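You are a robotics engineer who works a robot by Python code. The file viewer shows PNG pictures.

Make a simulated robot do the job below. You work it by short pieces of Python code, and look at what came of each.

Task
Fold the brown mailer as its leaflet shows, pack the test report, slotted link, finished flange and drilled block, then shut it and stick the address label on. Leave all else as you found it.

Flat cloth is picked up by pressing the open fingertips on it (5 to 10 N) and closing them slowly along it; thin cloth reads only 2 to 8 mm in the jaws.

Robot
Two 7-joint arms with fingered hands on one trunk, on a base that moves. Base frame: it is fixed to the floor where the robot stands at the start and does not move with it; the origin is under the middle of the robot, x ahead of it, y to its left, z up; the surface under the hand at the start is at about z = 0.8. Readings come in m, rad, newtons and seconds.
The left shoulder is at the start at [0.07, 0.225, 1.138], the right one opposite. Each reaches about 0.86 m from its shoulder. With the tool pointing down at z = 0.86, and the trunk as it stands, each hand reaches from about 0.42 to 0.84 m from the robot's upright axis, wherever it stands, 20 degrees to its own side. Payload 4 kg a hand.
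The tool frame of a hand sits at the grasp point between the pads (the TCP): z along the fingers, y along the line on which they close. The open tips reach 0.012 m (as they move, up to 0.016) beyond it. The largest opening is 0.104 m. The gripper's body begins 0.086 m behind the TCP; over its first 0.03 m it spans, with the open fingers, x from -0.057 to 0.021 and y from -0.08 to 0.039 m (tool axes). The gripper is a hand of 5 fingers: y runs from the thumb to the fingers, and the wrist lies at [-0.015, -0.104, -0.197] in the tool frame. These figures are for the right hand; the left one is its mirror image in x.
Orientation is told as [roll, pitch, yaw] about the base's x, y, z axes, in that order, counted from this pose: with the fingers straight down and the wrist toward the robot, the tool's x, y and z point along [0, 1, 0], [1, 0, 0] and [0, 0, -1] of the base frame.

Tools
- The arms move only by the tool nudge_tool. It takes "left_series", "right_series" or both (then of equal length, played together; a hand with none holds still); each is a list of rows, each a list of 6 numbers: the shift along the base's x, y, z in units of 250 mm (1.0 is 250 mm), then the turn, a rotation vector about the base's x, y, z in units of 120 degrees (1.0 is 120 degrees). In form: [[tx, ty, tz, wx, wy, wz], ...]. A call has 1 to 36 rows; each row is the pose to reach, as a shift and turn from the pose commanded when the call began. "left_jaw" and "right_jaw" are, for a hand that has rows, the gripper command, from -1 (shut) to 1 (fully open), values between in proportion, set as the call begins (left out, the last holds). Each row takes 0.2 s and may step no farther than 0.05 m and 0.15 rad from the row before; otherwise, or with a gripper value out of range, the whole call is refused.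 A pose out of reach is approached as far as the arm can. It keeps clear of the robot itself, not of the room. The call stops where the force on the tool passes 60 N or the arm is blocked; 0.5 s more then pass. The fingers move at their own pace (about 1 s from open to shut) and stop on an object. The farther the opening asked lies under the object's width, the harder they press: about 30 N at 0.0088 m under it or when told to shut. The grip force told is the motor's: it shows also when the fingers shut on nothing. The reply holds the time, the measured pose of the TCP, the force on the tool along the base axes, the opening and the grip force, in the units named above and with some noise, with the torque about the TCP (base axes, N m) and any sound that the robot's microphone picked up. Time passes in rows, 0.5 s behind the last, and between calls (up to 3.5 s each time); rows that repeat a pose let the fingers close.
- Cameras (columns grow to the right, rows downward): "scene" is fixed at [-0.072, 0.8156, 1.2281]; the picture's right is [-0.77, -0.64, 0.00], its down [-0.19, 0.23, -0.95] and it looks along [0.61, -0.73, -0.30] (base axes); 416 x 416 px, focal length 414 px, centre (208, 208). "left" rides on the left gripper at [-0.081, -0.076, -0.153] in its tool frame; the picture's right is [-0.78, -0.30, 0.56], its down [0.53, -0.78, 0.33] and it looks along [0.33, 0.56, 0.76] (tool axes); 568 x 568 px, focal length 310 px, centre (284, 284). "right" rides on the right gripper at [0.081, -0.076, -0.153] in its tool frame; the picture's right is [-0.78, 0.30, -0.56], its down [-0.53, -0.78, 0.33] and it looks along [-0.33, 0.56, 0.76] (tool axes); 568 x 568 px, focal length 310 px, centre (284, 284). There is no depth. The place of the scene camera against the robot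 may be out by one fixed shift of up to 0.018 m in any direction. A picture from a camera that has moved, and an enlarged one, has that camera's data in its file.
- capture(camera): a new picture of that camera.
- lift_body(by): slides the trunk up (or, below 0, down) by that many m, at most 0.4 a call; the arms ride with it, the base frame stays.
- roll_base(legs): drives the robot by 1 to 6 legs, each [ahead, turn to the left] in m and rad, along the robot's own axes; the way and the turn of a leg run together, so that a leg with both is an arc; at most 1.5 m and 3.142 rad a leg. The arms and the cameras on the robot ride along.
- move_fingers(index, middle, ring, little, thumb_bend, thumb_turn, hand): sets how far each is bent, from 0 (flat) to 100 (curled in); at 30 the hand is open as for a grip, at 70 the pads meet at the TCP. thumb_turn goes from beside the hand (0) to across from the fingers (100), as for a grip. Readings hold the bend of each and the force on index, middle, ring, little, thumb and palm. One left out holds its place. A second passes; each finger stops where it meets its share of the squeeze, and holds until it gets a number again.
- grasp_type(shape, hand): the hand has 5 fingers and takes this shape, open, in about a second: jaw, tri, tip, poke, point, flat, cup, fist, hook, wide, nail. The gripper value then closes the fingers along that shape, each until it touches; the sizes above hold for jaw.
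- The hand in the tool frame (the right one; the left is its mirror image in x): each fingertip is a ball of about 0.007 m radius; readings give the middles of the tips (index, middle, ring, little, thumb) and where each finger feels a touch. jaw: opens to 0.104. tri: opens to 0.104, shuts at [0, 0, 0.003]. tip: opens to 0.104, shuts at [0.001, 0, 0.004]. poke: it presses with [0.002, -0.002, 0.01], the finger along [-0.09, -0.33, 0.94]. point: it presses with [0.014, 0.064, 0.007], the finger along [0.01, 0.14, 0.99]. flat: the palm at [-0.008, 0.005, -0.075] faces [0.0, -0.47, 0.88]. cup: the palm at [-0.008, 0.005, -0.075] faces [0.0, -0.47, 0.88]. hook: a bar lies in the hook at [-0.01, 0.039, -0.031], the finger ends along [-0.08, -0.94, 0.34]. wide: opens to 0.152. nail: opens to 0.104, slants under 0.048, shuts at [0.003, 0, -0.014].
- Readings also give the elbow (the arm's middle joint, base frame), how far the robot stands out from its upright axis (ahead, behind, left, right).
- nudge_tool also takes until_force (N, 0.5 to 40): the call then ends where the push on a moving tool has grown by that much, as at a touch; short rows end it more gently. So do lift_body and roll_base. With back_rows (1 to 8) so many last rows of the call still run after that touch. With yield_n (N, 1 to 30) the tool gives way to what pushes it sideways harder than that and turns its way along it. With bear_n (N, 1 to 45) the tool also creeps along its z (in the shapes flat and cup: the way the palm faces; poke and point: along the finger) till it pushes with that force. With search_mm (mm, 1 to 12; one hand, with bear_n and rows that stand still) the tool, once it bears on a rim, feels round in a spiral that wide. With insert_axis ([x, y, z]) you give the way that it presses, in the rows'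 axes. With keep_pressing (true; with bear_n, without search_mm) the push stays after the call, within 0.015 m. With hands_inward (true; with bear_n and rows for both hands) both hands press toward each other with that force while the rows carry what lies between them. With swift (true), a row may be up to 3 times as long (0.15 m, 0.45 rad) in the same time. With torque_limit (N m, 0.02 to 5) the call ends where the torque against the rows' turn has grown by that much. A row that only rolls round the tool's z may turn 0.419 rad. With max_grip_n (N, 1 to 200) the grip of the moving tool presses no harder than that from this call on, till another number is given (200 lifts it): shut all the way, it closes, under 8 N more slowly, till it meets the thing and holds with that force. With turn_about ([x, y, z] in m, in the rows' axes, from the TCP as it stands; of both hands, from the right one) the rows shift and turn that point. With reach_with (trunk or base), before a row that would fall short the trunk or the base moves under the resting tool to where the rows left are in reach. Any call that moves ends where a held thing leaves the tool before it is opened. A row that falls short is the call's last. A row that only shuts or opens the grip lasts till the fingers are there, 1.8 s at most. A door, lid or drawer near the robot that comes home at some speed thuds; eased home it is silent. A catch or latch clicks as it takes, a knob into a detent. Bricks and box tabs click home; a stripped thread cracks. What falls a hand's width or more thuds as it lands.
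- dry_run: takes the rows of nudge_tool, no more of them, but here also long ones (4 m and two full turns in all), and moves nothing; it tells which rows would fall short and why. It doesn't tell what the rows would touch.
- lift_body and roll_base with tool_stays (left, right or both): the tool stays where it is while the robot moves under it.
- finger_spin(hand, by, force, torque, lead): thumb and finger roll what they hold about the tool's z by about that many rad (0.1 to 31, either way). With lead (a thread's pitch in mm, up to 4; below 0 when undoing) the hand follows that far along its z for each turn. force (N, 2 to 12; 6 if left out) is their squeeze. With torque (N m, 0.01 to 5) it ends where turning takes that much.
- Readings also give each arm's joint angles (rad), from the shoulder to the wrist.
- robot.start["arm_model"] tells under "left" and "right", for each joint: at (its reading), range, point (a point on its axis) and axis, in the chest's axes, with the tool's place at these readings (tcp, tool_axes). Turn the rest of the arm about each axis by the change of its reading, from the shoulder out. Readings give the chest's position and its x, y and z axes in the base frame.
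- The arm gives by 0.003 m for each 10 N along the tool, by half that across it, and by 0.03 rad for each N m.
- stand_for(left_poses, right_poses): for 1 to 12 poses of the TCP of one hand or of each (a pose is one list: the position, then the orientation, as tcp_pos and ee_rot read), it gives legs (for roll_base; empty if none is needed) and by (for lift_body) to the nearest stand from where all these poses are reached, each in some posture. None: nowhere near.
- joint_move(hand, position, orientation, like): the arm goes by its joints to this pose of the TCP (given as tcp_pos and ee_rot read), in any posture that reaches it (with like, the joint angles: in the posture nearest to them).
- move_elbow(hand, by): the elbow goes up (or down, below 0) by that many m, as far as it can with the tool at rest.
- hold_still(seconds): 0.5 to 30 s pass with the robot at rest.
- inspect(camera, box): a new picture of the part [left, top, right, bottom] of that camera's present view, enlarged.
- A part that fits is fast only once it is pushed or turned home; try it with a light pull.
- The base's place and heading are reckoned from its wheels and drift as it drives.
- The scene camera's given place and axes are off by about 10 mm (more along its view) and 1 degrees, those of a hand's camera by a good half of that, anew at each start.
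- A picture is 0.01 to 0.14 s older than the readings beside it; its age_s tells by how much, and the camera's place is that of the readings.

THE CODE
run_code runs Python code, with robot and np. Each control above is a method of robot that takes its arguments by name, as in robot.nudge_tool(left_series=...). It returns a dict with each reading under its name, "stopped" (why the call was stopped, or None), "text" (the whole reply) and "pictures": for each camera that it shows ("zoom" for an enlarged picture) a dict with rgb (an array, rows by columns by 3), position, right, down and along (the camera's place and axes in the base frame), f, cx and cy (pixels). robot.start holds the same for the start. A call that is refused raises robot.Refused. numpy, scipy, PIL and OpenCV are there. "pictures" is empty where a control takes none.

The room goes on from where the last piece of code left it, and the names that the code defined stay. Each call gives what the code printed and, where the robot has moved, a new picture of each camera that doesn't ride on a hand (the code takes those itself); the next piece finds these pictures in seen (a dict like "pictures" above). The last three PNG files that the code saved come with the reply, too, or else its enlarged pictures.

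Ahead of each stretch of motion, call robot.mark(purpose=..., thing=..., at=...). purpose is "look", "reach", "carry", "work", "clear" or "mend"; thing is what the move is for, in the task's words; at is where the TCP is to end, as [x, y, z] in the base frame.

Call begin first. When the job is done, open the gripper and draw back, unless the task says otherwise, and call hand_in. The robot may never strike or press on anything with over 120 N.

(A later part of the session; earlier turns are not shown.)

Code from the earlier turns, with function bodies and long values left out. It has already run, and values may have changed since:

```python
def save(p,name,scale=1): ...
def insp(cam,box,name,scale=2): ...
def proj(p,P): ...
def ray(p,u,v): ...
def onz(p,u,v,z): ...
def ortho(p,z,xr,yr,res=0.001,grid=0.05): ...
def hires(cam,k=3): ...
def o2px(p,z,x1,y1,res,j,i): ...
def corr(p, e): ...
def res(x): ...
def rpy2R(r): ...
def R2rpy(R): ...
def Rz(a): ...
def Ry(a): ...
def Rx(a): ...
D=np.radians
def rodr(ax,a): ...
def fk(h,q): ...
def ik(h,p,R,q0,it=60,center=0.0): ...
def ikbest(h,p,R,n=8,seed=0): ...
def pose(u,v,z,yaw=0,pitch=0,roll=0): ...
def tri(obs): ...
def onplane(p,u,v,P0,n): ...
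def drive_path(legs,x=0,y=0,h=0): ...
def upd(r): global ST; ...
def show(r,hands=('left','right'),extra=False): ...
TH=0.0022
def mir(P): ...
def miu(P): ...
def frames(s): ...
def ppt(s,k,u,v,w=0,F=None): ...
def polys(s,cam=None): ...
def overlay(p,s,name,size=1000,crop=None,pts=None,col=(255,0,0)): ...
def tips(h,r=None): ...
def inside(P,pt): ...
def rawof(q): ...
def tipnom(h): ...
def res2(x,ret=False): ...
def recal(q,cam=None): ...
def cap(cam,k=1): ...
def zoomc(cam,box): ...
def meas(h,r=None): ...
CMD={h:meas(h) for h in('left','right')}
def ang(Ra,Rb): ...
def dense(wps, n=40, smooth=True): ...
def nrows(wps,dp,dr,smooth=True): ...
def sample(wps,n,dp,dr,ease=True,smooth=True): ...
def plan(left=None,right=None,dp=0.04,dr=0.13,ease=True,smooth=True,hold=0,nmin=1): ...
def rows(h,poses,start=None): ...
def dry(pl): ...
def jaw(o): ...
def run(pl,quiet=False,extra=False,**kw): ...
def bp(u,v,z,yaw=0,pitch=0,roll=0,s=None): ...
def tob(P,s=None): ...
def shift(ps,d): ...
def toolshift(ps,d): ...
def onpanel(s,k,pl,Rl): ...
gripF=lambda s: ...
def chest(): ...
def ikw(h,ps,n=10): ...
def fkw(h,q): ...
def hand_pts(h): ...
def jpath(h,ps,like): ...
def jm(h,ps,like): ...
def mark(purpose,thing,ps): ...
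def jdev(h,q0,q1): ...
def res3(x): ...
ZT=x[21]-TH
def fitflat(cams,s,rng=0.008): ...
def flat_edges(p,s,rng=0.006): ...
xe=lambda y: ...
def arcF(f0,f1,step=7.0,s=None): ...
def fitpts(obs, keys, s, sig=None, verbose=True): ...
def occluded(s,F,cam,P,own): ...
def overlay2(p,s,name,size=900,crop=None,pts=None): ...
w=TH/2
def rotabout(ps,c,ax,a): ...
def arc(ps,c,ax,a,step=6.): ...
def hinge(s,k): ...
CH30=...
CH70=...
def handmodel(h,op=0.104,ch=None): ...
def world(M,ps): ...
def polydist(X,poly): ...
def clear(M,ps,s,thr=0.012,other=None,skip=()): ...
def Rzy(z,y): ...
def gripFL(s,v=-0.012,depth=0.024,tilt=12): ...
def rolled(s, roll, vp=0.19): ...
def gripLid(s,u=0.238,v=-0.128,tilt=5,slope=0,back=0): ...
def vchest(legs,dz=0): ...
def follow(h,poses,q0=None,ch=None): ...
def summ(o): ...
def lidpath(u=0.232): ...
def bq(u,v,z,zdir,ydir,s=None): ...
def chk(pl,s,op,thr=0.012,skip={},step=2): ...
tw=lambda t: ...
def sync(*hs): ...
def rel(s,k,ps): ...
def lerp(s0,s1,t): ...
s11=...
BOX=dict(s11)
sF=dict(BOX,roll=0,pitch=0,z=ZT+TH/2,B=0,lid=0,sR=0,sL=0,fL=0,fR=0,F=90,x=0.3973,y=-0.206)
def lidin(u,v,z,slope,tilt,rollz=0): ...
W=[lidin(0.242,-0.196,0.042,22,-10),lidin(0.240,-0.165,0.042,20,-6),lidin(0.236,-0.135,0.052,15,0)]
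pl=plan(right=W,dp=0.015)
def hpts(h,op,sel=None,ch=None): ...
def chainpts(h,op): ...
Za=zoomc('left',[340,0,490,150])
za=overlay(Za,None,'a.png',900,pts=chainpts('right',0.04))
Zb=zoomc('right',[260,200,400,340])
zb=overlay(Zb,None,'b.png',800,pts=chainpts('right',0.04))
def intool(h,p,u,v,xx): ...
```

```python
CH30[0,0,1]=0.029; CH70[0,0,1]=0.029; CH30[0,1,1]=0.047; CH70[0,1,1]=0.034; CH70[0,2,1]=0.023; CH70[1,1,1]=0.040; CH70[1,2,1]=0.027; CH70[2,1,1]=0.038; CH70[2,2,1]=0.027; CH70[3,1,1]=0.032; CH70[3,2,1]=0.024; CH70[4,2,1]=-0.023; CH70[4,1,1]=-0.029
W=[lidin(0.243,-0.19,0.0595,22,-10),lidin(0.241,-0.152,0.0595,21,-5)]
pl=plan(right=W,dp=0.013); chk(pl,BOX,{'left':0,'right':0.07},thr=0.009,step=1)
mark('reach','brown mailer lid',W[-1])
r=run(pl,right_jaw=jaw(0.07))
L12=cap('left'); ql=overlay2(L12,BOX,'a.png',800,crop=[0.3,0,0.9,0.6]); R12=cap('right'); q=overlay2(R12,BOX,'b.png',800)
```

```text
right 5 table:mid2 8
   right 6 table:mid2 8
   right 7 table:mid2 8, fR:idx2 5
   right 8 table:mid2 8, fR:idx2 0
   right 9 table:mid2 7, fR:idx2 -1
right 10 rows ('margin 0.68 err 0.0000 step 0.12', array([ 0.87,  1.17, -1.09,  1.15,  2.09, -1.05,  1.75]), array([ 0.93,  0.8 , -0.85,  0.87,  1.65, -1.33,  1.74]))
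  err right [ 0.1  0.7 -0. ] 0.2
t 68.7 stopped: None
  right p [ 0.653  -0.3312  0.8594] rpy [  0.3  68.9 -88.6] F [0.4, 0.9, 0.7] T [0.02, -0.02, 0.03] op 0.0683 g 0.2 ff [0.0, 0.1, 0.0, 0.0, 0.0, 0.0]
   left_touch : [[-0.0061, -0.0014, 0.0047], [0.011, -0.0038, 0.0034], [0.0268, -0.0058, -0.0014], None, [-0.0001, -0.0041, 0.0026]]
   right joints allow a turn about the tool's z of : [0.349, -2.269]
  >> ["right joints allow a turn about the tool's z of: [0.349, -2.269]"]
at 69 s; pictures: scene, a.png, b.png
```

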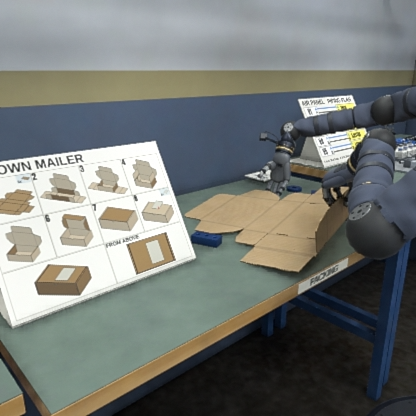

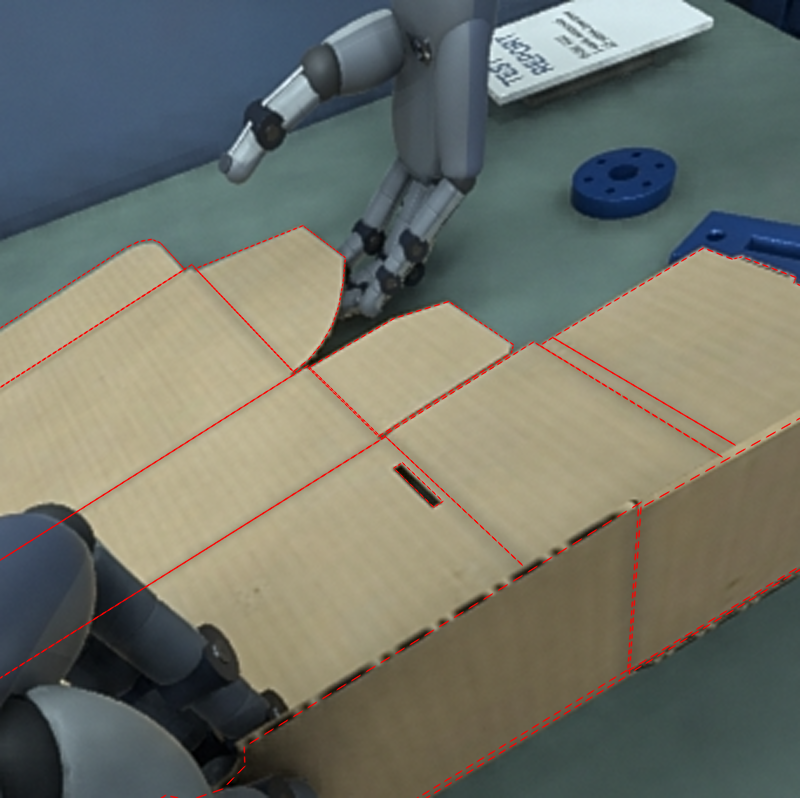

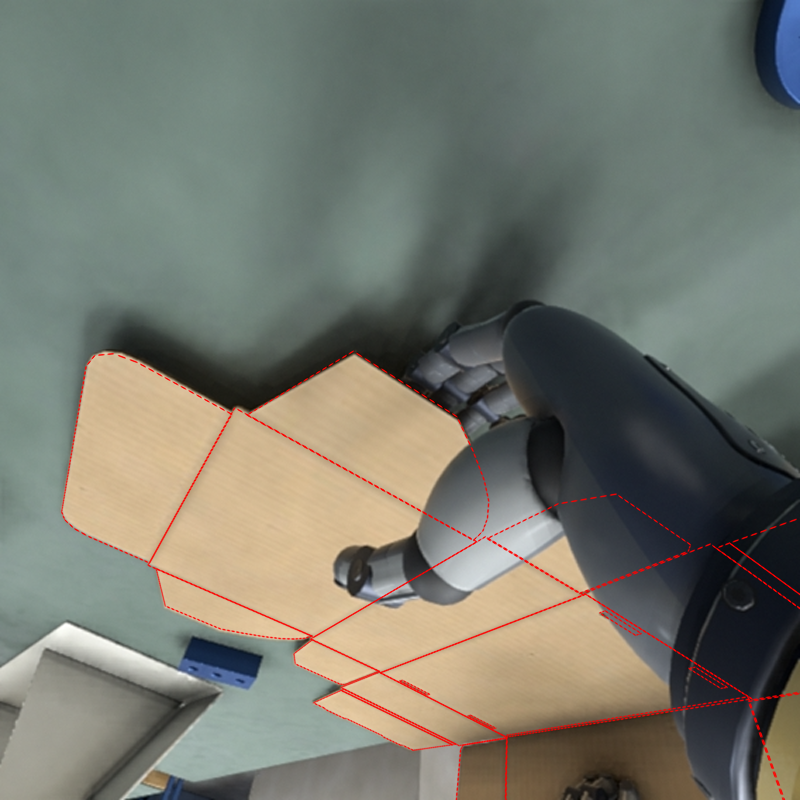

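```python
sync('left','right')
relL=rel(BOX,'F',meas('left')); print(relL[0])
Ldown=onpanel(sF,'F',*relL); Ldown=(Ldown[0]+[0,0,0.0005],Rx(D(7))@CMD['left'][1]); print(Ldown[0],np.degrees(R2rpy(Ldown[1])))
W=[lidin(0.236,-0.138,0.066,16,0,6),lidin(0.226,-0.128,0.071,9,5,17)]
pl=plan(left=[Ldown],right=W,dp=0.007,dr=0.05)
chk(pl,dict(sF,B=22),{'left':0,'right':0.025},thr=0.009,skip={'left':('F',),'right':('lid','fR')},step=3)
mark('work','brown mailer back wall',W[-1])
r=run(pl,right_jaw=jaw(0.02))
L13=cap('left'); R13=cap('right'); S=zoomc('scene',[170,120,400,350])
g=dict(sF,pitch=-6,B=10,z=sF['z']+0.008,F=96)
ql=overlay2(L13,g,'a.png',800); q=overlay2(R13,g,'b.png',700); qs=overlay2(S,g,'c.png',900)
```

```text
[-0.1329 -0.0109  0.0011]
[ 0.3212 -0.225   0.8556] [-14.8319  -0.444   -1.5554]
left 10 rows ('margin 0.44 err 0.0000 step 0.02', array([ 0.8 ,  0.23, -1.35,  2.07,  0.37, -1.36,  1.34]), array([ 0.78,  0.18, -1.44,  1.99,  0.27, -1.41,  1.33]))
right 10 rows ('margin 0.76 err 0.0000 step 0.11', array([ 1.05,  0.86, -1.16,  0.88,  1.89, -1.22,  1.7 ]), array([ 0.72,  0.78, -0.57,  0.97,  1.7 , -1.25,  1.37]))
  err left [0.  0.9 1.9] 0.2
  err right [ 0.6 -1.1  1.1] 0.6
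t 71.2 stopped: None
  left p [ 0.3212 -0.2241  0.8575] rpy [-15.   -0.4  -1.4] F [-1.2, 0.3, -0.1] T [0.05, -0.09, 0.08] op 0.0 g 30.1 ff [20.6, 5.3, 0.4, 0.1, 27.0, 0.1]
  right p [ 0.6361 -0.3107  0.872 ] rpy [ 60.5  70.2 -20.2] F [0.3, 0.1, -0.5] T [-0.01, 0.03, 0.01] op 0.0192 g 0.1 ff [0.6, 0.2, 0.1, 0.0, 0.1, 0.0]
   left_touch : [[-0.0061, -0.0007, 0.0046], [0.0101, -0.003, 0.0036], [0.0258, -0.006, 0.0], None, [-0.0013, -0.0043, 0.0017]]
   right_touch : [[0.0066, 0.0129, 0.0043], None, None, None, None]
   left joints allow a turn about the tool's z of : [1.047, -0.873]
   right joints allow a turn about the tool's z of : [0.524, -1.745]
  >> ["left joints allow a turn about the tool's z of: [1.047, -0.873]", "right joints allow a turn about the tool's z of: [0.524, -1.745]"]
at 71 s; pictures: scene, a.png, b.png, c.png
```

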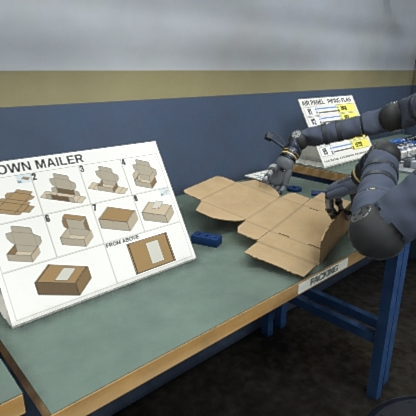

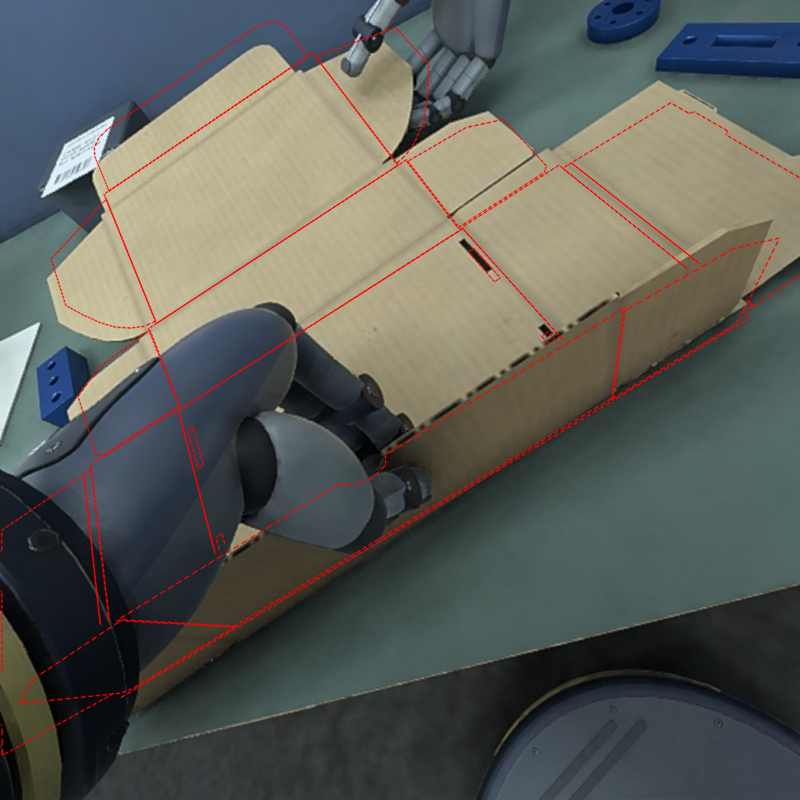

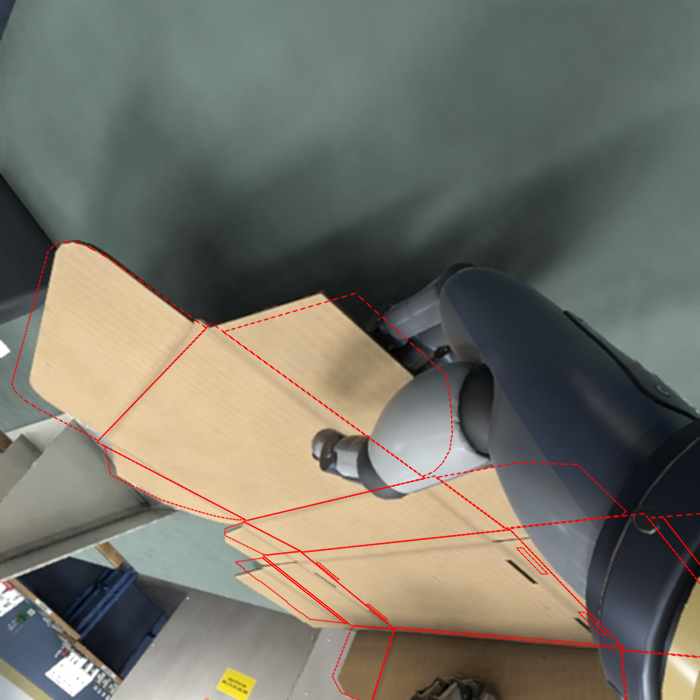

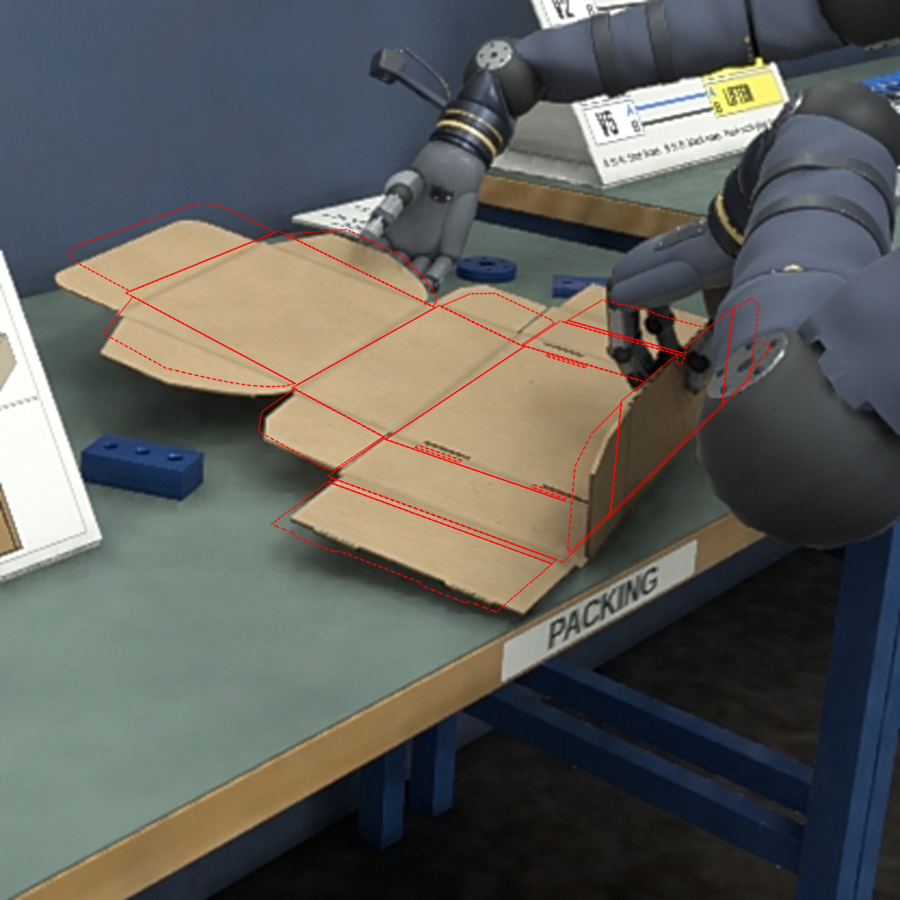

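```python
obs=[(ql,('base',0.0581,-0.1165,w),(461,240)),(ql,('base',0.0256,-0.1165,w),(490,269)),(ql,('iR',0.0732,-0.2839,w),(662,82)),(ql,('base',0.0805,-0.1197,w),(452,215)),(ql,('lid',0.3115,0.1127,w),(103,212)),(ql,('fL',0.2807,0.1807,w),(47,278)),(ql,('F',-0.1568,-0.1204),(618,294)),(ql,('lid',0.158,-0.1125,w),(385,163)),
(qs,('fL',0.2807,0.1807,w),(101,352)),(qs,('iL',0.0732,0.2839,w),(291,520)),(qs,('iL',-0.0732,0.2839,w),(524,611)),(qs,('base',0.0581,0.1165,w),(424,443)),(qs,('base',0.0256,0.1165,w),(470,457)),(qs,('base',-0.0256,0.1165,w),(541,486)),(qs,('base',0.0581,-0.1165,w),(542,345)),(qs,('base',0.0256,-0.1165,w),(583,355)),
(q,('fR',0.2807,-0.1807,w),(322,294)),(q,('lid',0.3115,-0.1127,w),(196,321)),(q,('base',0.0581,-0.1165,w),(508,562)),(q,('base',0.0256,-0.1165,w),(534,582))]
ALLS={'z':0.02,'yaw':10,'roll':10,'pitch':10,'sR':5,'sL':5,'fL':5,'fR':10,'lid':10,'B':15}
s13=fitpts(obs,['x','y','z','yaw','roll','pitch','F','B','lid','sR','sL','fL','fR'],g,sig=ALLS)
print('right tcp in lid',rel(s13,'lid',meas('right'))[0],'left in wall',rel(s13,'F',meas('left'))[0]); print('front crease',ppt(s13,'base',-0.0788,0),ppt(s13,'base',-0.0788,0.12),ppt(s13,'base',-0.0788,-0.12))
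overlay2(S,s13,'a.png',700);
```

```text
{'x': 0.3953, 'y': -0.2053, 'z': 0.8145, 'yaw': 8.5, 'roll': -1.3, 'pitch': -8.4, 'F': 98.5, 'B': 2.4, 'lid': 1.5, 'sR': -0.5, 'sL': 2.4, 'fL': 1.4, 'fR': 1.1} res mm [0.6 0.3 2.8 3.5 2.2 1.1 1.1 0.4 0.7 1.2 1.1 0.3 1.4 0.8 1.6 0.8 0.2 0.8 2.8 4. ]
right tcp in lid [ 0.2297 -0.1404  0.013 ] left in wall [-0.1333 -0.0088  0.0019]
front crease [ 0.3182 -0.2169  0.8029] [ 0.3009 -0.0982  0.8002] [ 0.3356 -0.3356  0.8055]
at 71 s; pictures: a.png
```

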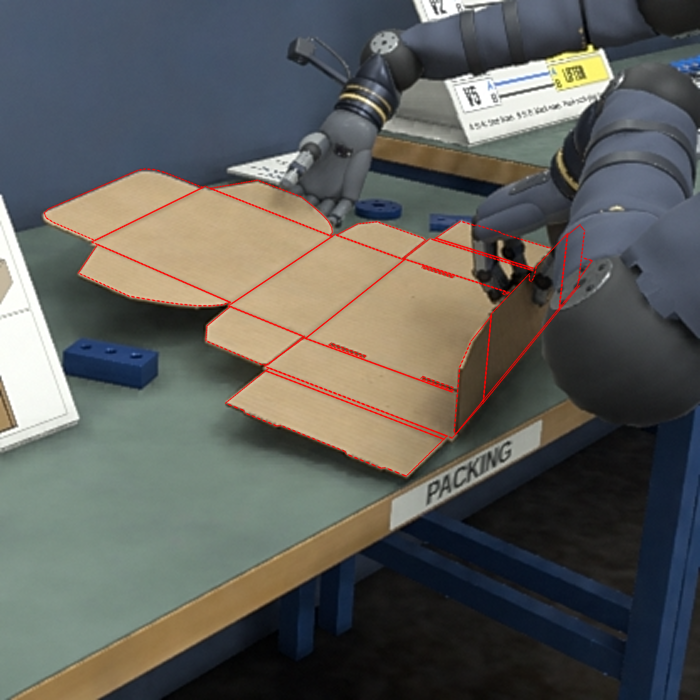

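```python
sF.update(x=0.3961,y=-0.2053,yaw=8.5); BOX=dict(s13)
def pressL(z,u=-0.0748,v=-0.005):
    p,R=bp(u,v,z,-3,-3,0,sF); return p,R@Ry(D(-11))
sync('left')
mark('work','brown mailer base',pressL(0.0135))
r=run(plan(left=[shift(CMD['left'],[0,0,-0.001]),pressL(0.034,-0.078),pressL(0.023)],dp=0.008,nmin=6),left_jaw=1)
pl={'left':[pressL(0.021),pressL(0.019)]+[pressL(0.018)]*5}
r=run(pl,bear_n=11,keep_pressing=True,extra=True); show(r,('right',))
L14=cap('left'); R14=cap('right'); S=zoomc('scene',[170,120,400,350])
g=dict(sF,B=20,lid=3)
ql=overlay2(L14,g,'a.png',800); q=overlay2(R14,g,'b.png',700); qs=overlay2(S,g,'c.png',900)
```

```text
err left [-1.2 -1.2  2. ] 0.4
t 72.9 stopped: None
  left p [ 0.3217 -0.2225  0.8249] rpy [-11.1   2.6   5.3] F [-2.5, -0.7, 6.4] T [0.11, -0.27, 0.05] op 0.1025 g 0.1 ff [0.1, 6.0, 0.0, 0.0, 0.0, 0.0]
   left_touch : [None, [0.0147, 0.0619, 0.011], None, None, None]
   right_touch : [[0.0063, 0.0112, 0.0041], [-0.0114, 0.0115, 0.0031], [-0.0279, 0.0117, -0.001], None, None]
   left joints allow a turn about the tool's z of : [1.222, -1.745]
  >> ["left joints allow a turn about the tool's z of: [1.222, -1.745]"]
  resync left 0.0031 0.026
t 74.8 stopped: None
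  left p [ 0.3256 -0.2218  0.8193] rpy [-11.1   1.5   5.2] F [0.5, -0.8, 10.2] T [0.21, -0.64, -0.03] op 0.1031 g 0.0 ff [0.1, 10.2, 0.0, 0.1, 0.1, 0.0]
    q [0.731, 0.12, -1.466, 1.885, 0.19, -1.473, 1.396] elbow [0.1181, 0.108, 0.9617] bend [31.0, 29.0, 30.0, 31.0, 30.0, 97.0] 
    tips [[-0.0062, 0.0563, 0.0027], [0.011, 0.06, 0.003], [0.0267, 0.0593, 0.0001], [0.0423, 0.0557, -0.0193], [0.0, -0.0592, 0.0024]]
   left_touch : [None, [0.0143, 0.0646, 0.0101], None, None, None]
   right_touch : [None, [-0.0119, 0.011, 0.0039], [-0.0278, 0.0124, 0.0011], None, None]
   left joints allow a turn about the tool's z of : [1.222, -0.873]
  >> ["left joints allow a turn about the tool's z of: [1.222, -0.873]"]
t 74.8 stopped: None
  right p [ 0.6348 -0.3112  0.871 ] rpy [ 60.5  70.2 -20.3] F [-0.2, 0.1, -3.2] T [0.03, -0.05, 0.02] op 0.019 g 0.0 ff [0.1, 0.6, 1.7, 0.2, 0.0, 0.1]
   left_touch : [None, [0.0143, 0.0646, 0.0101], None, None, None]
   right_touch : [None, [-0.0119, 0.011, 0.0039], [-0.0278, 0.0124, 0.0011], None, None]
   left joints allow a turn about the tool's z of : [1.222, -0.873]
at 75 s; pictures: scene, a.png, b.png, c.png
```

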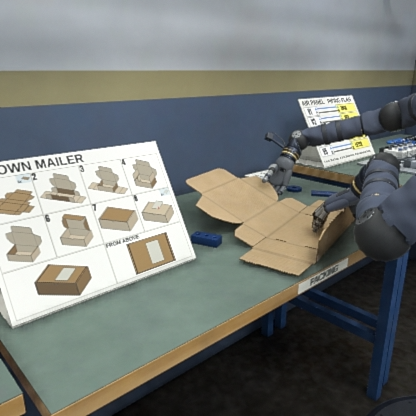

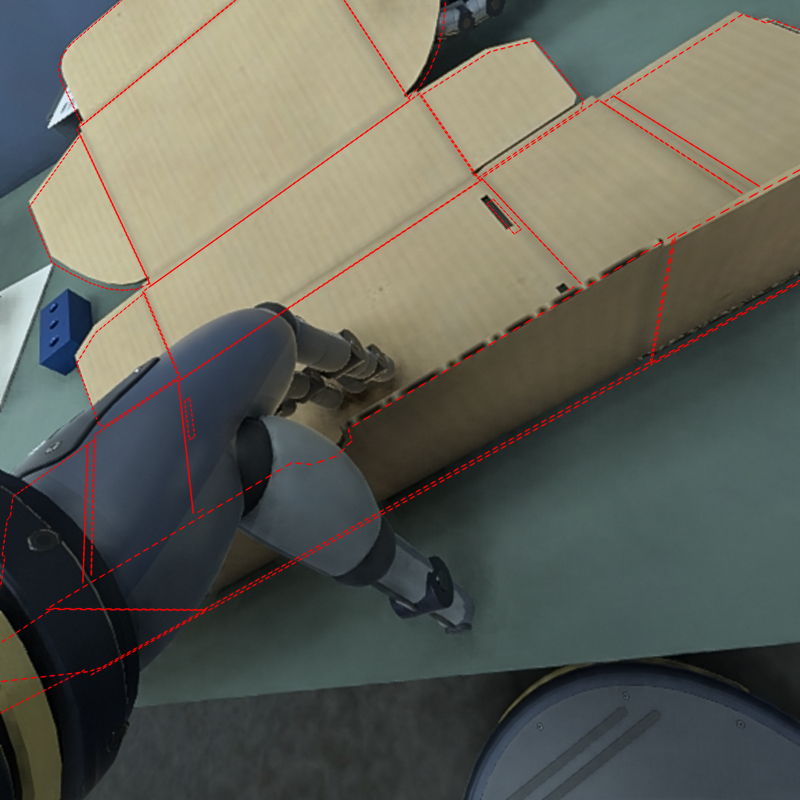

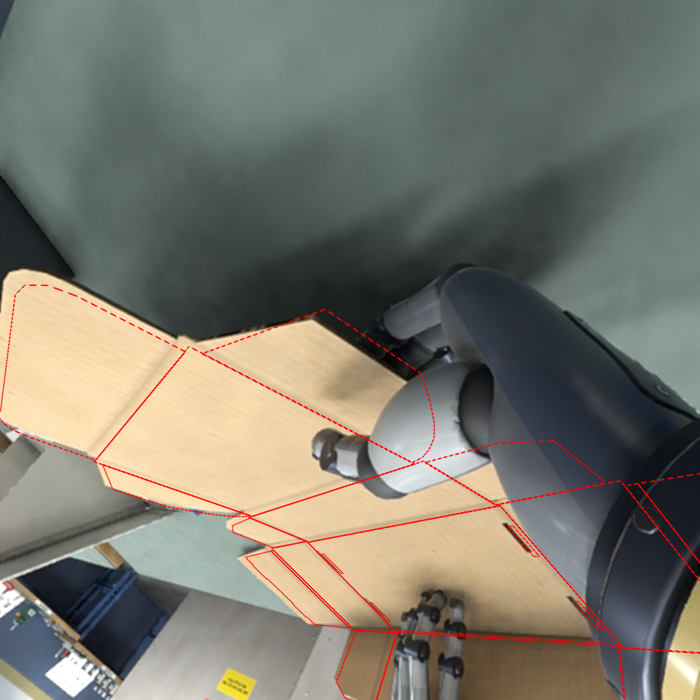

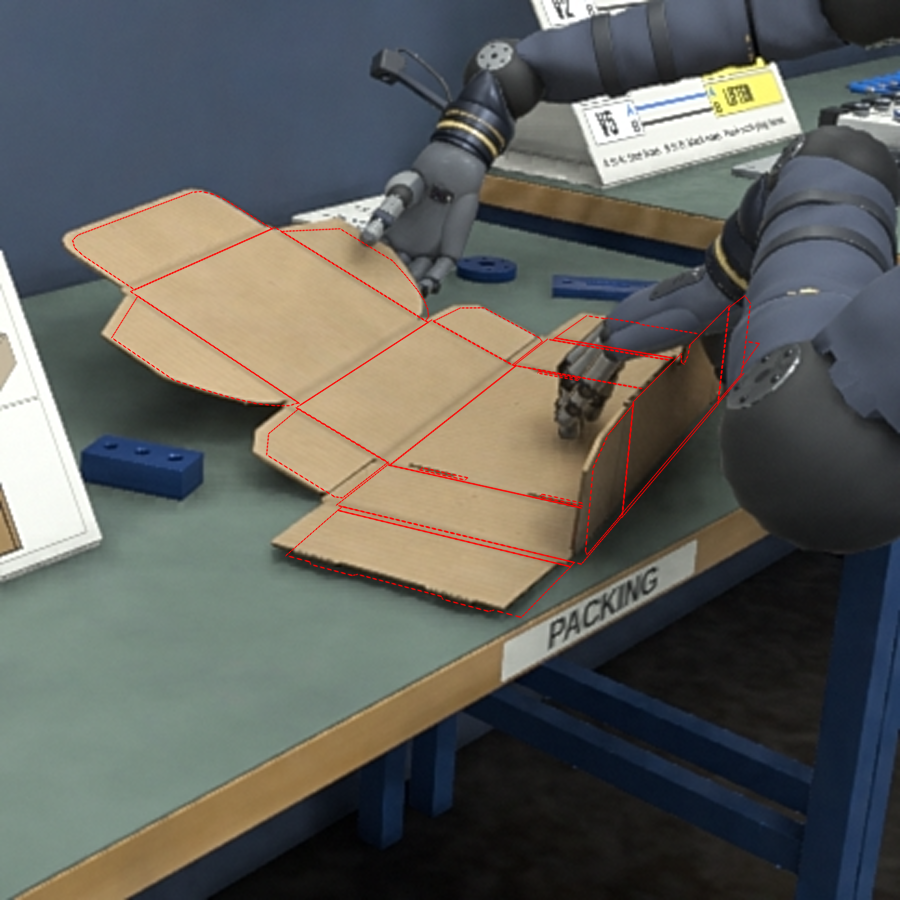

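```python
obs=[(ql,('base',0.0581,-0.1165,w),(484,197)),(ql,('base',0.0256,-0.1165,w),(512,229)),(ql,('base',-0.0256,-0.1165,w),(559,287)),(ql,('iR',0.0732,-0.2839,w),(737,11)),(ql,('base',0.0805,-0.1197,w),(476,173)),(ql,('fL',0.2807,0.1807,w),(28,206)),(ql,('F',-0.1568,-0.1204),(661,241)),(ql,('lid',0.158,-0.1125,w),(406,95)),(ql,('lid',0.158,0.1125,w),(147,281)),
(qs,('fL',0.2807,0.1807,w),(101,333)),(qs,('iL',0.0732,0.2839,w),(273,544)),(qs,('iL',-0.0732,0.2839,w),(506,607)),(qs,('base',0.0581,0.1165,w),(409,465)),(qs,('base',0.0256,0.1165,w),(452,476)),(qs,('lid',0.3115,0.1127,w),(128,290)),
(q,('fR',0.2807,-0.1807,w),(313,320)),(q,('lid',0.3115,-0.1127,w),(178,338)),(q,('base',0.0581,-0.1165,w),(505,524)),(q,('base',0.0256,-0.1165,w),(531,553))]
s14=fitpts(obs,['x','y','z','yaw','roll','pitch','F','B','lid','fR'],g,sig=ALLS)
print('right tcp in lid',rel(s14,'lid',meas('right'))[0],rel(s14,'lid',meas('right'))[1].round(2)); print('left',tob(tips('left'),s14).round(3))
overlay2(S,s14,'a.png',600);
```

```text
{'x': 0.4013, 'y': -0.2024, 'z': 0.802, 'yaw': 8.0, 'roll': 0.2, 'pitch': -1.0, 'F': 88.0, 'B': 18.0, 'lid': 3.8, 'fR': 8.4} res mm [0.  1.1 1.  0.7 2.8 4.3 1.  0.8 2.4 1.4 2.5 4.  1.6 2.8 3.9 0.4 1.8 0.4 0.7]
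right tcp in lid [ 0.2321 -0.1398  0.0147] [[ 0.99 -0.09 -0.06]
 [ 0.05 -0.16  0.99]
 [-0.1  -0.98 -0.16]]
left [[-0.022 -0.018  0.016]
 [-0.017 -0.001  0.013]
 [-0.017  0.015  0.013]
 [-0.02   0.034  0.029]
 [-0.137 -0.006  0.019]]
at 75 s; pictures: a.png
```

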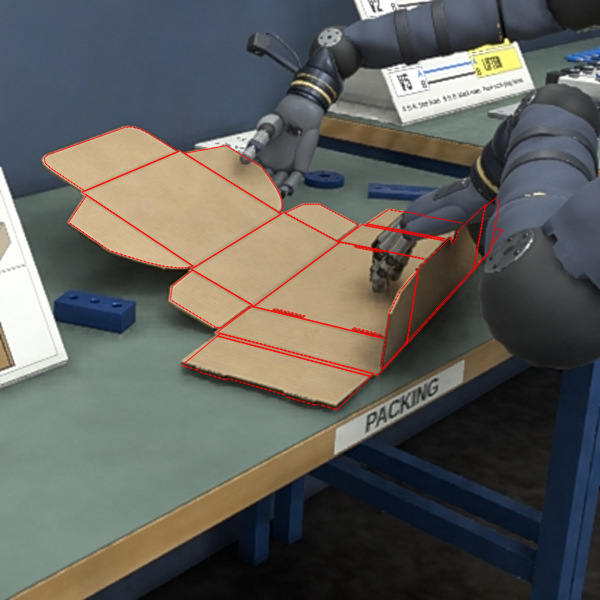

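```python
BOX=dict(s14); sF.update(x=0.4008,y=-0.2028,yaw=8.1,F=88)
r=run({'left':[CMD['left']]*3},bear_n=15,keep_pressing=True)
def gl(B,lid=2,s=None):
    s=dict(s or sF,B=B,lid=lid); z=[-np.sin(D(7)),np.cos(D(7)),0]; return onpanel(s,'lid',[0.233,-0.126,-0.003],Rzy(z,[0,0,-1]))
sync('right')
mark('work','brown mailer back wall',gl(126))
r=run(plan(right=[gl(23)],dp=0.004,dr=0.04,ease=False),right_jaw=-1,max_grip_n=25)
A=[gl(B) for B in np.arange(27,76,6)]
chk({'right':A},[dict(sF,B=B,lid=2) for B in np.arange(27,76,6)],{'left':0.1,'right':0},skip={'right':('lid','fR')})
r=run({'right':A}); show(r,('left',))
g=dict(sF,B=75,lid=2); L15=cap('left'); S=zoomc('scene',[170,90,400,320])
ql=overlay2(L15,g,'a.png',700); qs=overlay2(S,g,'c.png',900)
```

```text
resync left 0.0021 0.009
t 75.9 stopped: None
  left p [ 0.3266 -0.2228  0.8177] rpy [-11.    1.    5.3] F [1.0, 2.3, 14.0] T [0.24, -0.82, 0.01] op 0.1031 g 0.1 ff [0.0, 13.3, 0.0, 0.0, 0.0, 0.0]
   left_touch : [None, [0.016, 0.0624, 0.0111], None, None, None]
   right_touch : [None, [-0.0121, 0.01, 0.0035], [-0.0289, 0.0114, 0.0005], None, None]
   left joints allow a turn about the tool's z of : [1.222, -0.873]
  >> ["left joints allow a turn about the tool's z of: [1.222, -0.873]"]
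  err right [ 1.5 -1.6 -0.6] 0.3
t 77.6 stopped: None
  right p [ 0.6388 -0.298   0.8604] rpy [82.2 65.   7.4] F [4.2, -2.3, 0.0] T [-0.05, -0.08, -0.04] op 0.0072 g 25.4 ff [16.4, 3.8, 1.3, 0.0, 18.4, 0.1]
   left_touch : [None, [0.0162, 0.0622, 0.0113], None, None, None]
   right_touch : [[0.0019, 0.0078, 0.0028], [-0.0094, 0.008, 0.0019], [-0.0268, 0.0064, -0.0007], None, [-0.0001, 0.0045, 0.0003]]
   right joints allow a turn about the tool's z of : [0.349, -1.222]
  >> ["right joints allow a turn about the tool's z of: [0.349, -1.222]"]
right 9 rows ('margin 0.79 err 0.0000 step 0.20', array([ 0.79,  0.79, -0.79,  0.83,  2.07, -1.15,  0.95]), array([ 0.03,  0.58,  0.23,  1.64,  1.7 , -0.99,  0.54]))
  err right [ 2.3 -0.5  1.1] 0.7
t 79.9 stopped: None
  right p [ 0.5387 -0.3113  0.951 ] rpy [82.3 12.9  7.7] F [2.2, -1.9, -0.1] T [0.02, -0.09, -0.09] op 0.0072 g 25.1 ff [15.9, 4.8, 1.5, 0.1, 19.2, 0.1]
   left_touch : [None, [0.015, 0.0608, 0.0112], None, None, None]
   right_touch : [[0.0022, 0.0083, 0.003], [-0.0107, 0.0081, 0.0012], [-0.0269, 0.0082, -0.0018], None, [-0.0014, 0.0051, -0.0001]]
   right joints allow a turn about the tool's z of : [2.443, -1.92]
  >> ["right joints allow a turn about the tool's z of: [2.443, -1.92]"]
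t 79.9 stopped: None
  left p [ 0.3263 -0.2228  0.8185] rpy [-10.8   0.8   5.4] F [0.4, 2.8, 15.4] T [0.34, -0.94, 0.16] op 0.1033 g 0.0 ff [0.0, 15.0, 0.0, 0.1, 0.0, 0.0]
   left_touch : [None, [0.015, 0.0608, 0.0112], None, None, None]
   right_touch : [[0.0022, 0.0083, 0.003], [-0.0107, 0.0081, 0.0012], [-0.0269, 0.0082, -0.0018], None, [-0.0014, 0.0051, -0.0001]]
   right joints allow a turn about the tool's z of : [2.443, -1.92]
at 80 s; pictures: scene, a.png, c.png
```

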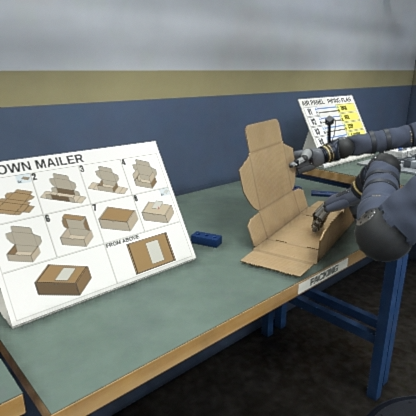

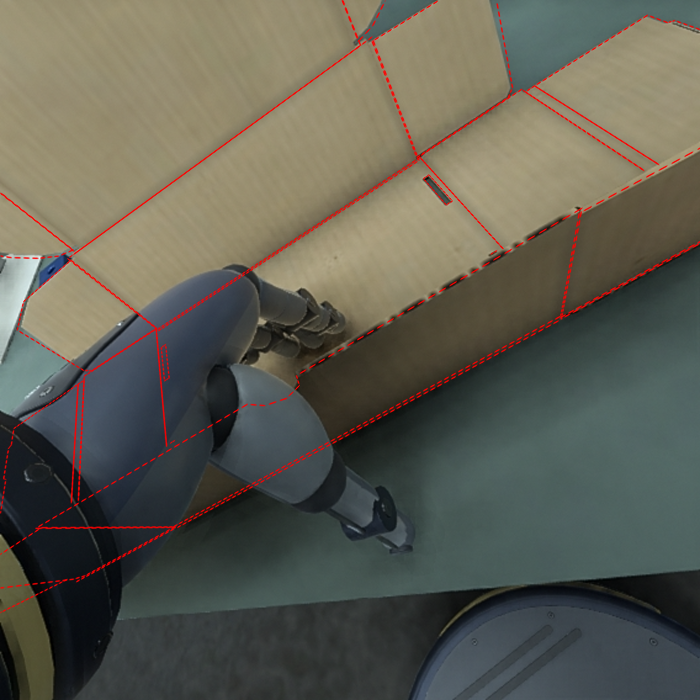

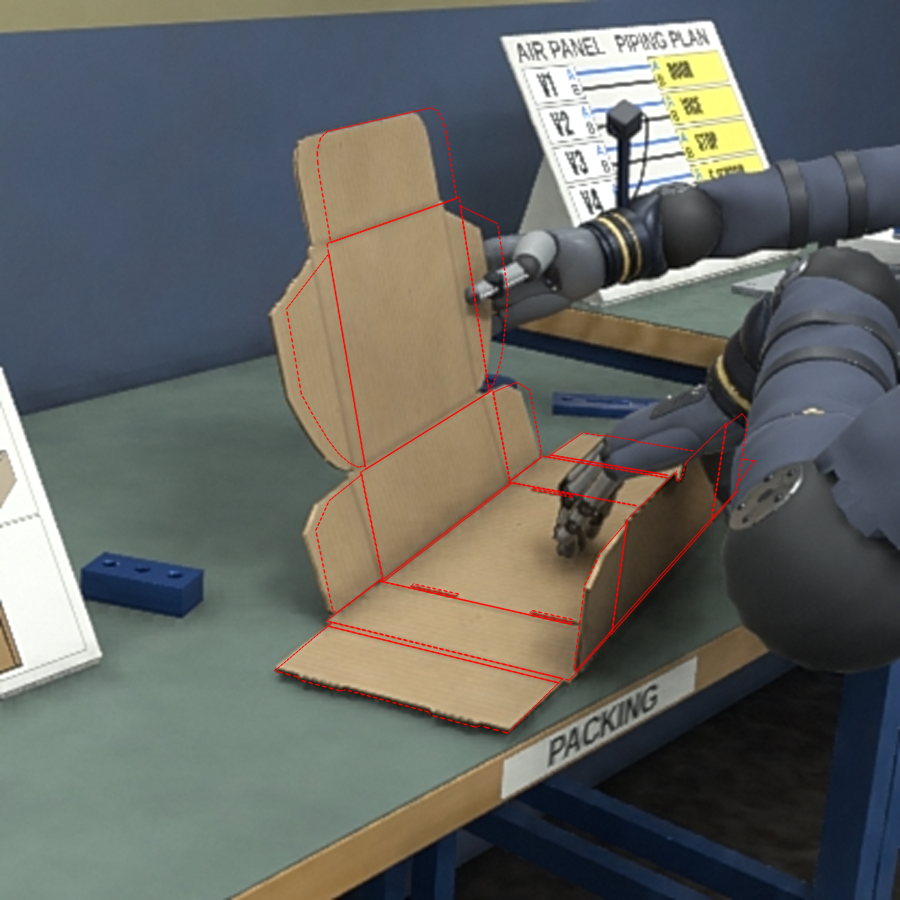

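```python
obs=[(qs,('fL',0.2807,0.1807,w),(273,314)),(qs,('lid',0.3115,0.1127,w),(312,246)),(qs,('lid',0.3115,-0.1127,w),(444,202)),(qs,('eBL',0.139,0.1945,w),(305,532)),(qs,('lid',0.158,0.1125,w),(355,468)),(qs,('base',0.0581,0.1165,w),(410,586)),(qs,('iL',0.0732,0.2839,w),(277,668)),(qs,('iL',-0.0732,0.2839,w),(508,729)),
(ql,('lid',0.158,-0.1125,w),(355,42)),(ql,('base',0.0581,-0.1165,w),(425,178)),(ql,('base',0.0256,-0.1165,w),(449,203)),(ql,('iR',0.0732,-0.2839,w),(648,16)),(ql,('B',0.1568,0.1204,w),(66,256))]
s15=fitpts(obs,['x','y','yaw','B','lid'],g)
relR=rel(s15,'lid',meas('right')); print(relR[0])
sF.update(x=s15['x'],y=s15['y'],yaw=s15['yaw']); c,ax=hinge(sF,'B')
dB=128-s15['B']; A=arc(CMD['right'],c,ax,dB,5.5)
chk({'right':A},[dict(sF,B=B,lid=s15['lid']) for B in np.linspace(s15['B'],128,len(A)+1)[1:]],{'left':0.1,'right':0},skip={'right':('lid','fR')})
print(clear(handmodel('left',0.1),meas('left'),dict(sF,B=128,lid=s15['lid']),0.03,skip=('base','F')))
r=run({'right':A+[A[-1]]}); show(r,('left',))
g=dict(sF,B=128,lid=s15['lid']); L16=cap('left'); S=zoomc('scene',[200,110,400,310]); R16=cap('right')
ql=overlay2(L16,g,'a.png',700); qs=overlay2(S,g,'c.png',900); q=overlay2(R16,g,'b.png',700)
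```

```text
{'x': 0.4008, 'y': -0.2023, 'yaw': 8.2, 'B': 69.4, 'lid': 6.1} res mm [1.5 0.7 1.5 1.7 0.8 1.4 2.5 2.5 1.3 0.7 0.4 1.2 3.5]
[ 0.235  -0.1275  0.0049]
   right 10 table:wrist -3
right 11 rows ('margin 0.49 err 0.0000 step 0.19', array([-0.08,  0.86, -0.  ,  1.69,  2.15, -0.65,  0.26]), array([-0.2 ,  0.09,  0.6 ,  1.63,  2.14, -1.43, -0.85]))
table:midtip 5, lid:idx0 21, tk:wrist 2
  err right [ 0.5 -2.3 -0.5] 0.8
t 82.9 stopped: None
  right p [ 0.3922 -0.3338  0.9123] rpy [ 83.1 -45.8   7.2] F [2.9, -3.5, -0.8] T [0.04, 0.01, -0.04] op 0.0069 g 25.1 ff [13.7, 3.3, 1.6, 0.0, 17.1, 0.1]
   left_touch : [None, [0.0156, 0.0606, 0.0113], None, None, None]
   right_touch : [[0.0073, 0.0077, 0.0049], [-0.0112, 0.0083, 0.0016], [-0.0283, 0.007, -0.0005], None, [0.0023, 0.0047, 0.001]]
   right joints allow a turn about the tool's z of : [1.571, -2.094]
  >> ["right joints allow a turn about the tool's z of: [1.571, -2.094]"]
t 82.9 stopped: None
  left p [ 0.3258 -0.2219  0.8166] rpy [-10.9   0.6   5.6] F [-0.8, 2.8, 17.2] T [0.36, -1.0, 0.15] op 0.1032 g 0.1 ff [0.0, 16.9, 0.1, 0.1, 0.0, 0.0]
   left_touch : [None, [0.0156, 0.0606, 0.0113], None, None, None]
   right_touch : [[0.0073, 0.0077, 0.0049], [-0.0112, 0.0083, 0.0016], [-0.0283, 0.007, -0.0005], None, [0.0023, 0.0047, 0.001]]
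   right joints allow a turn about the tool's z of : [1.571, -2.094]
at 83 s; pictures: scene, a.png, c.png, b.png
```

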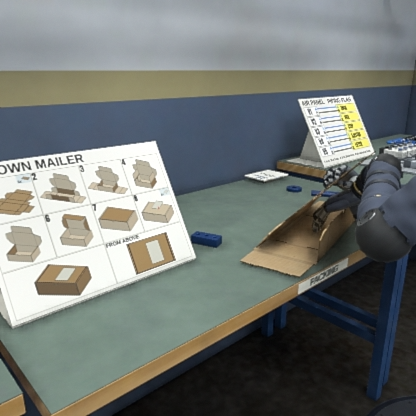

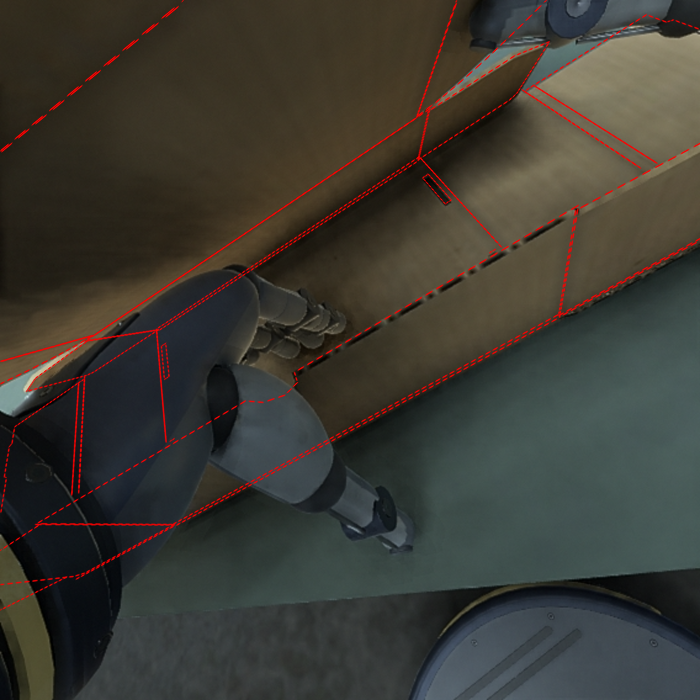

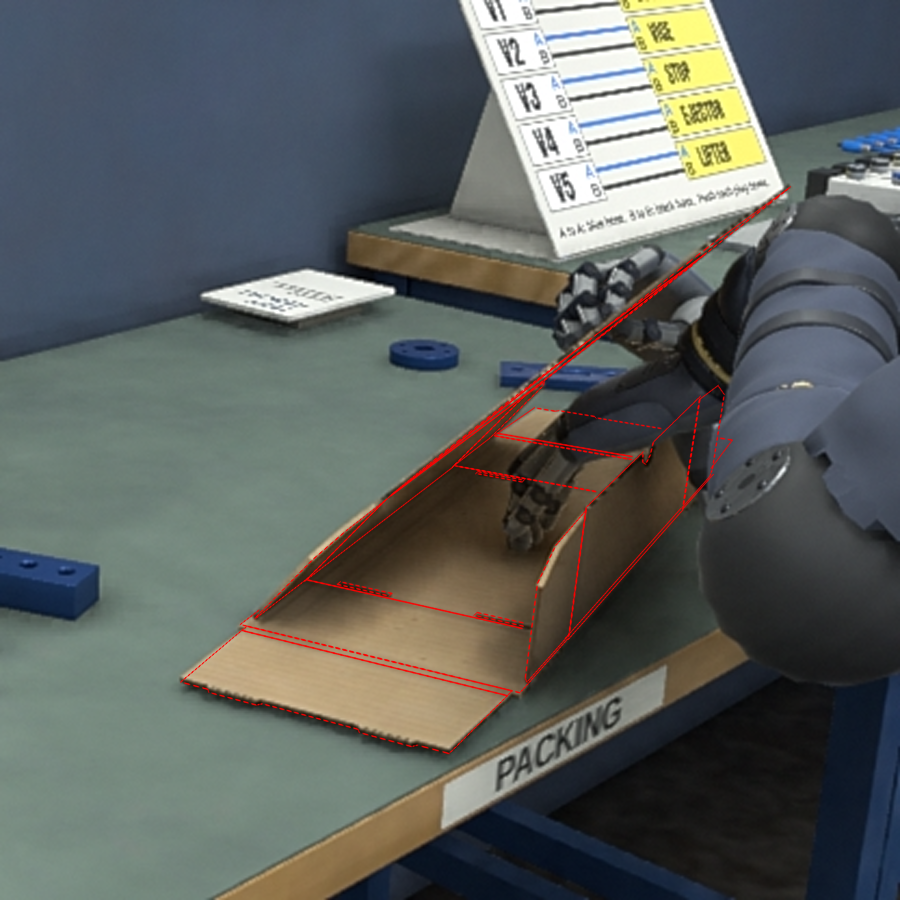

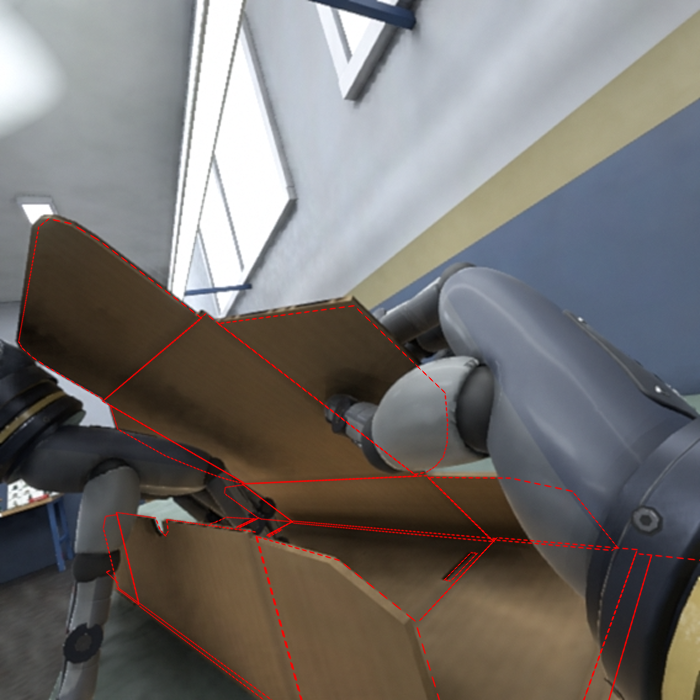

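```python
A=arc(CMD['right'],c,ax,-41,7)
mark('work','brown mailer back wall',A[-1])
r=run({'right':A},quiet=True); show(r,('right',))
sync('right'); sB=dict(sF,B=90,lid=2)
def earpose(h,u,v,z=0.037,tilt=45,yaw=0,s=None):
    sg=1 if h=='right' else -1
    p,R=bq(u,sg*v,z,[0,sg*np.cos(D(tilt)),-np.sin(D(tilt))],[1,0,0],s or sF); return p,Rz(D(sg*yaw))@R
W=[earpose('right',0.072,-0.14,0.125,18),earpose('right',0.068,-0.163,0.065,38),earpose('right',0.066,-0.166,0.037)]
pl=plan(right=W,dp=0.02,dr=0.1); pl['right']=[CMD['right']]+pl['right']
chk(pl,sB,{'left':0.1,'right':0.052},thr=0.008,step=1)
```

```text
>> ["right joints allow a turn about the tool's z of: [3.316, -1.92]"]
t 84.7 stopped: None
  right p [ 0.4911 -0.3203  0.9541] rpy [82.8 -4.3  7.9] F [0.7, -3.0, -0.8] T [-0.03, 0.07, -0.04] op 0.005 g 25.0 ff [13.4, 2.8, 1.0, 0.1, 17.4, 0.1]
   left_touch : [None, [0.0157, 0.0622, 0.0114], None, None, None]
   right_touch : [[0.0066, 0.0081, 0.0041], [-0.0113, 0.0074, 0.002], [-0.0281, 0.006, -0.002], None, [0.0006, 0.0052, -0.0003]]
   right joints allow a turn about the tool's z of : [3.316, -1.92]
right 10 rows ('margin 0.70 err 0.0000 step 0.17', array([-0.2 ,  0.65,  0.21,  1.75,  2.08, -0.77,  0.03]), array([-0.2 ,  0.62,  0.23,  1.81,  1.26, -0.91,  0.27]))
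at 85 s; pictures: scene
```

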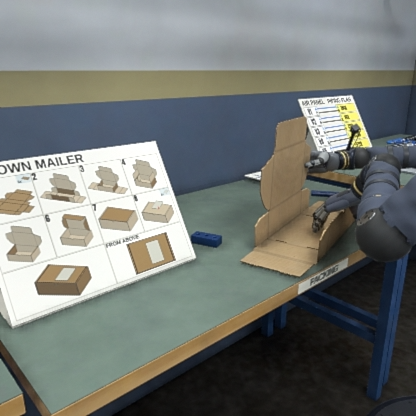

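```python
mark('reach','brown mailer right back ear',W[-1])
r=run(pl,right_jaw=jaw(0.052))
L17=cap('left'); S=zoomc('scene',[200,100,400,300]); R17=cap('right')
ql=overlay2(L17,sB,'a.png',700); qs=overlay2(S,sB,'c.png',900); q=overlay2(R17,sB,'b.png',700)
```

```text
err right [-2.7  2.3  2.1] 0.5
t 88.5 stopped: None
  right p [ 0.487  -0.3549  0.839 ] rpy [44.9 -0.2  8.5] F [-1.2, 0.9, -0.5] T [0.03, 0.02, -0.01] op 0.0516 g 0.0 ff [0.0, 0.0, 0.1, 0.0, 0.0, 0.0]
   left_touch : [None, [0.0153, 0.0621, 0.0125], None, None, None]
   right joints allow a turn about the tool's z of : [0.0, 0.0]
  >> ["right joints allow a turn about the tool's z of: [0.0, 0.0]"]
at 88 s; pictures: scene, a.png, c.png, b.png
```

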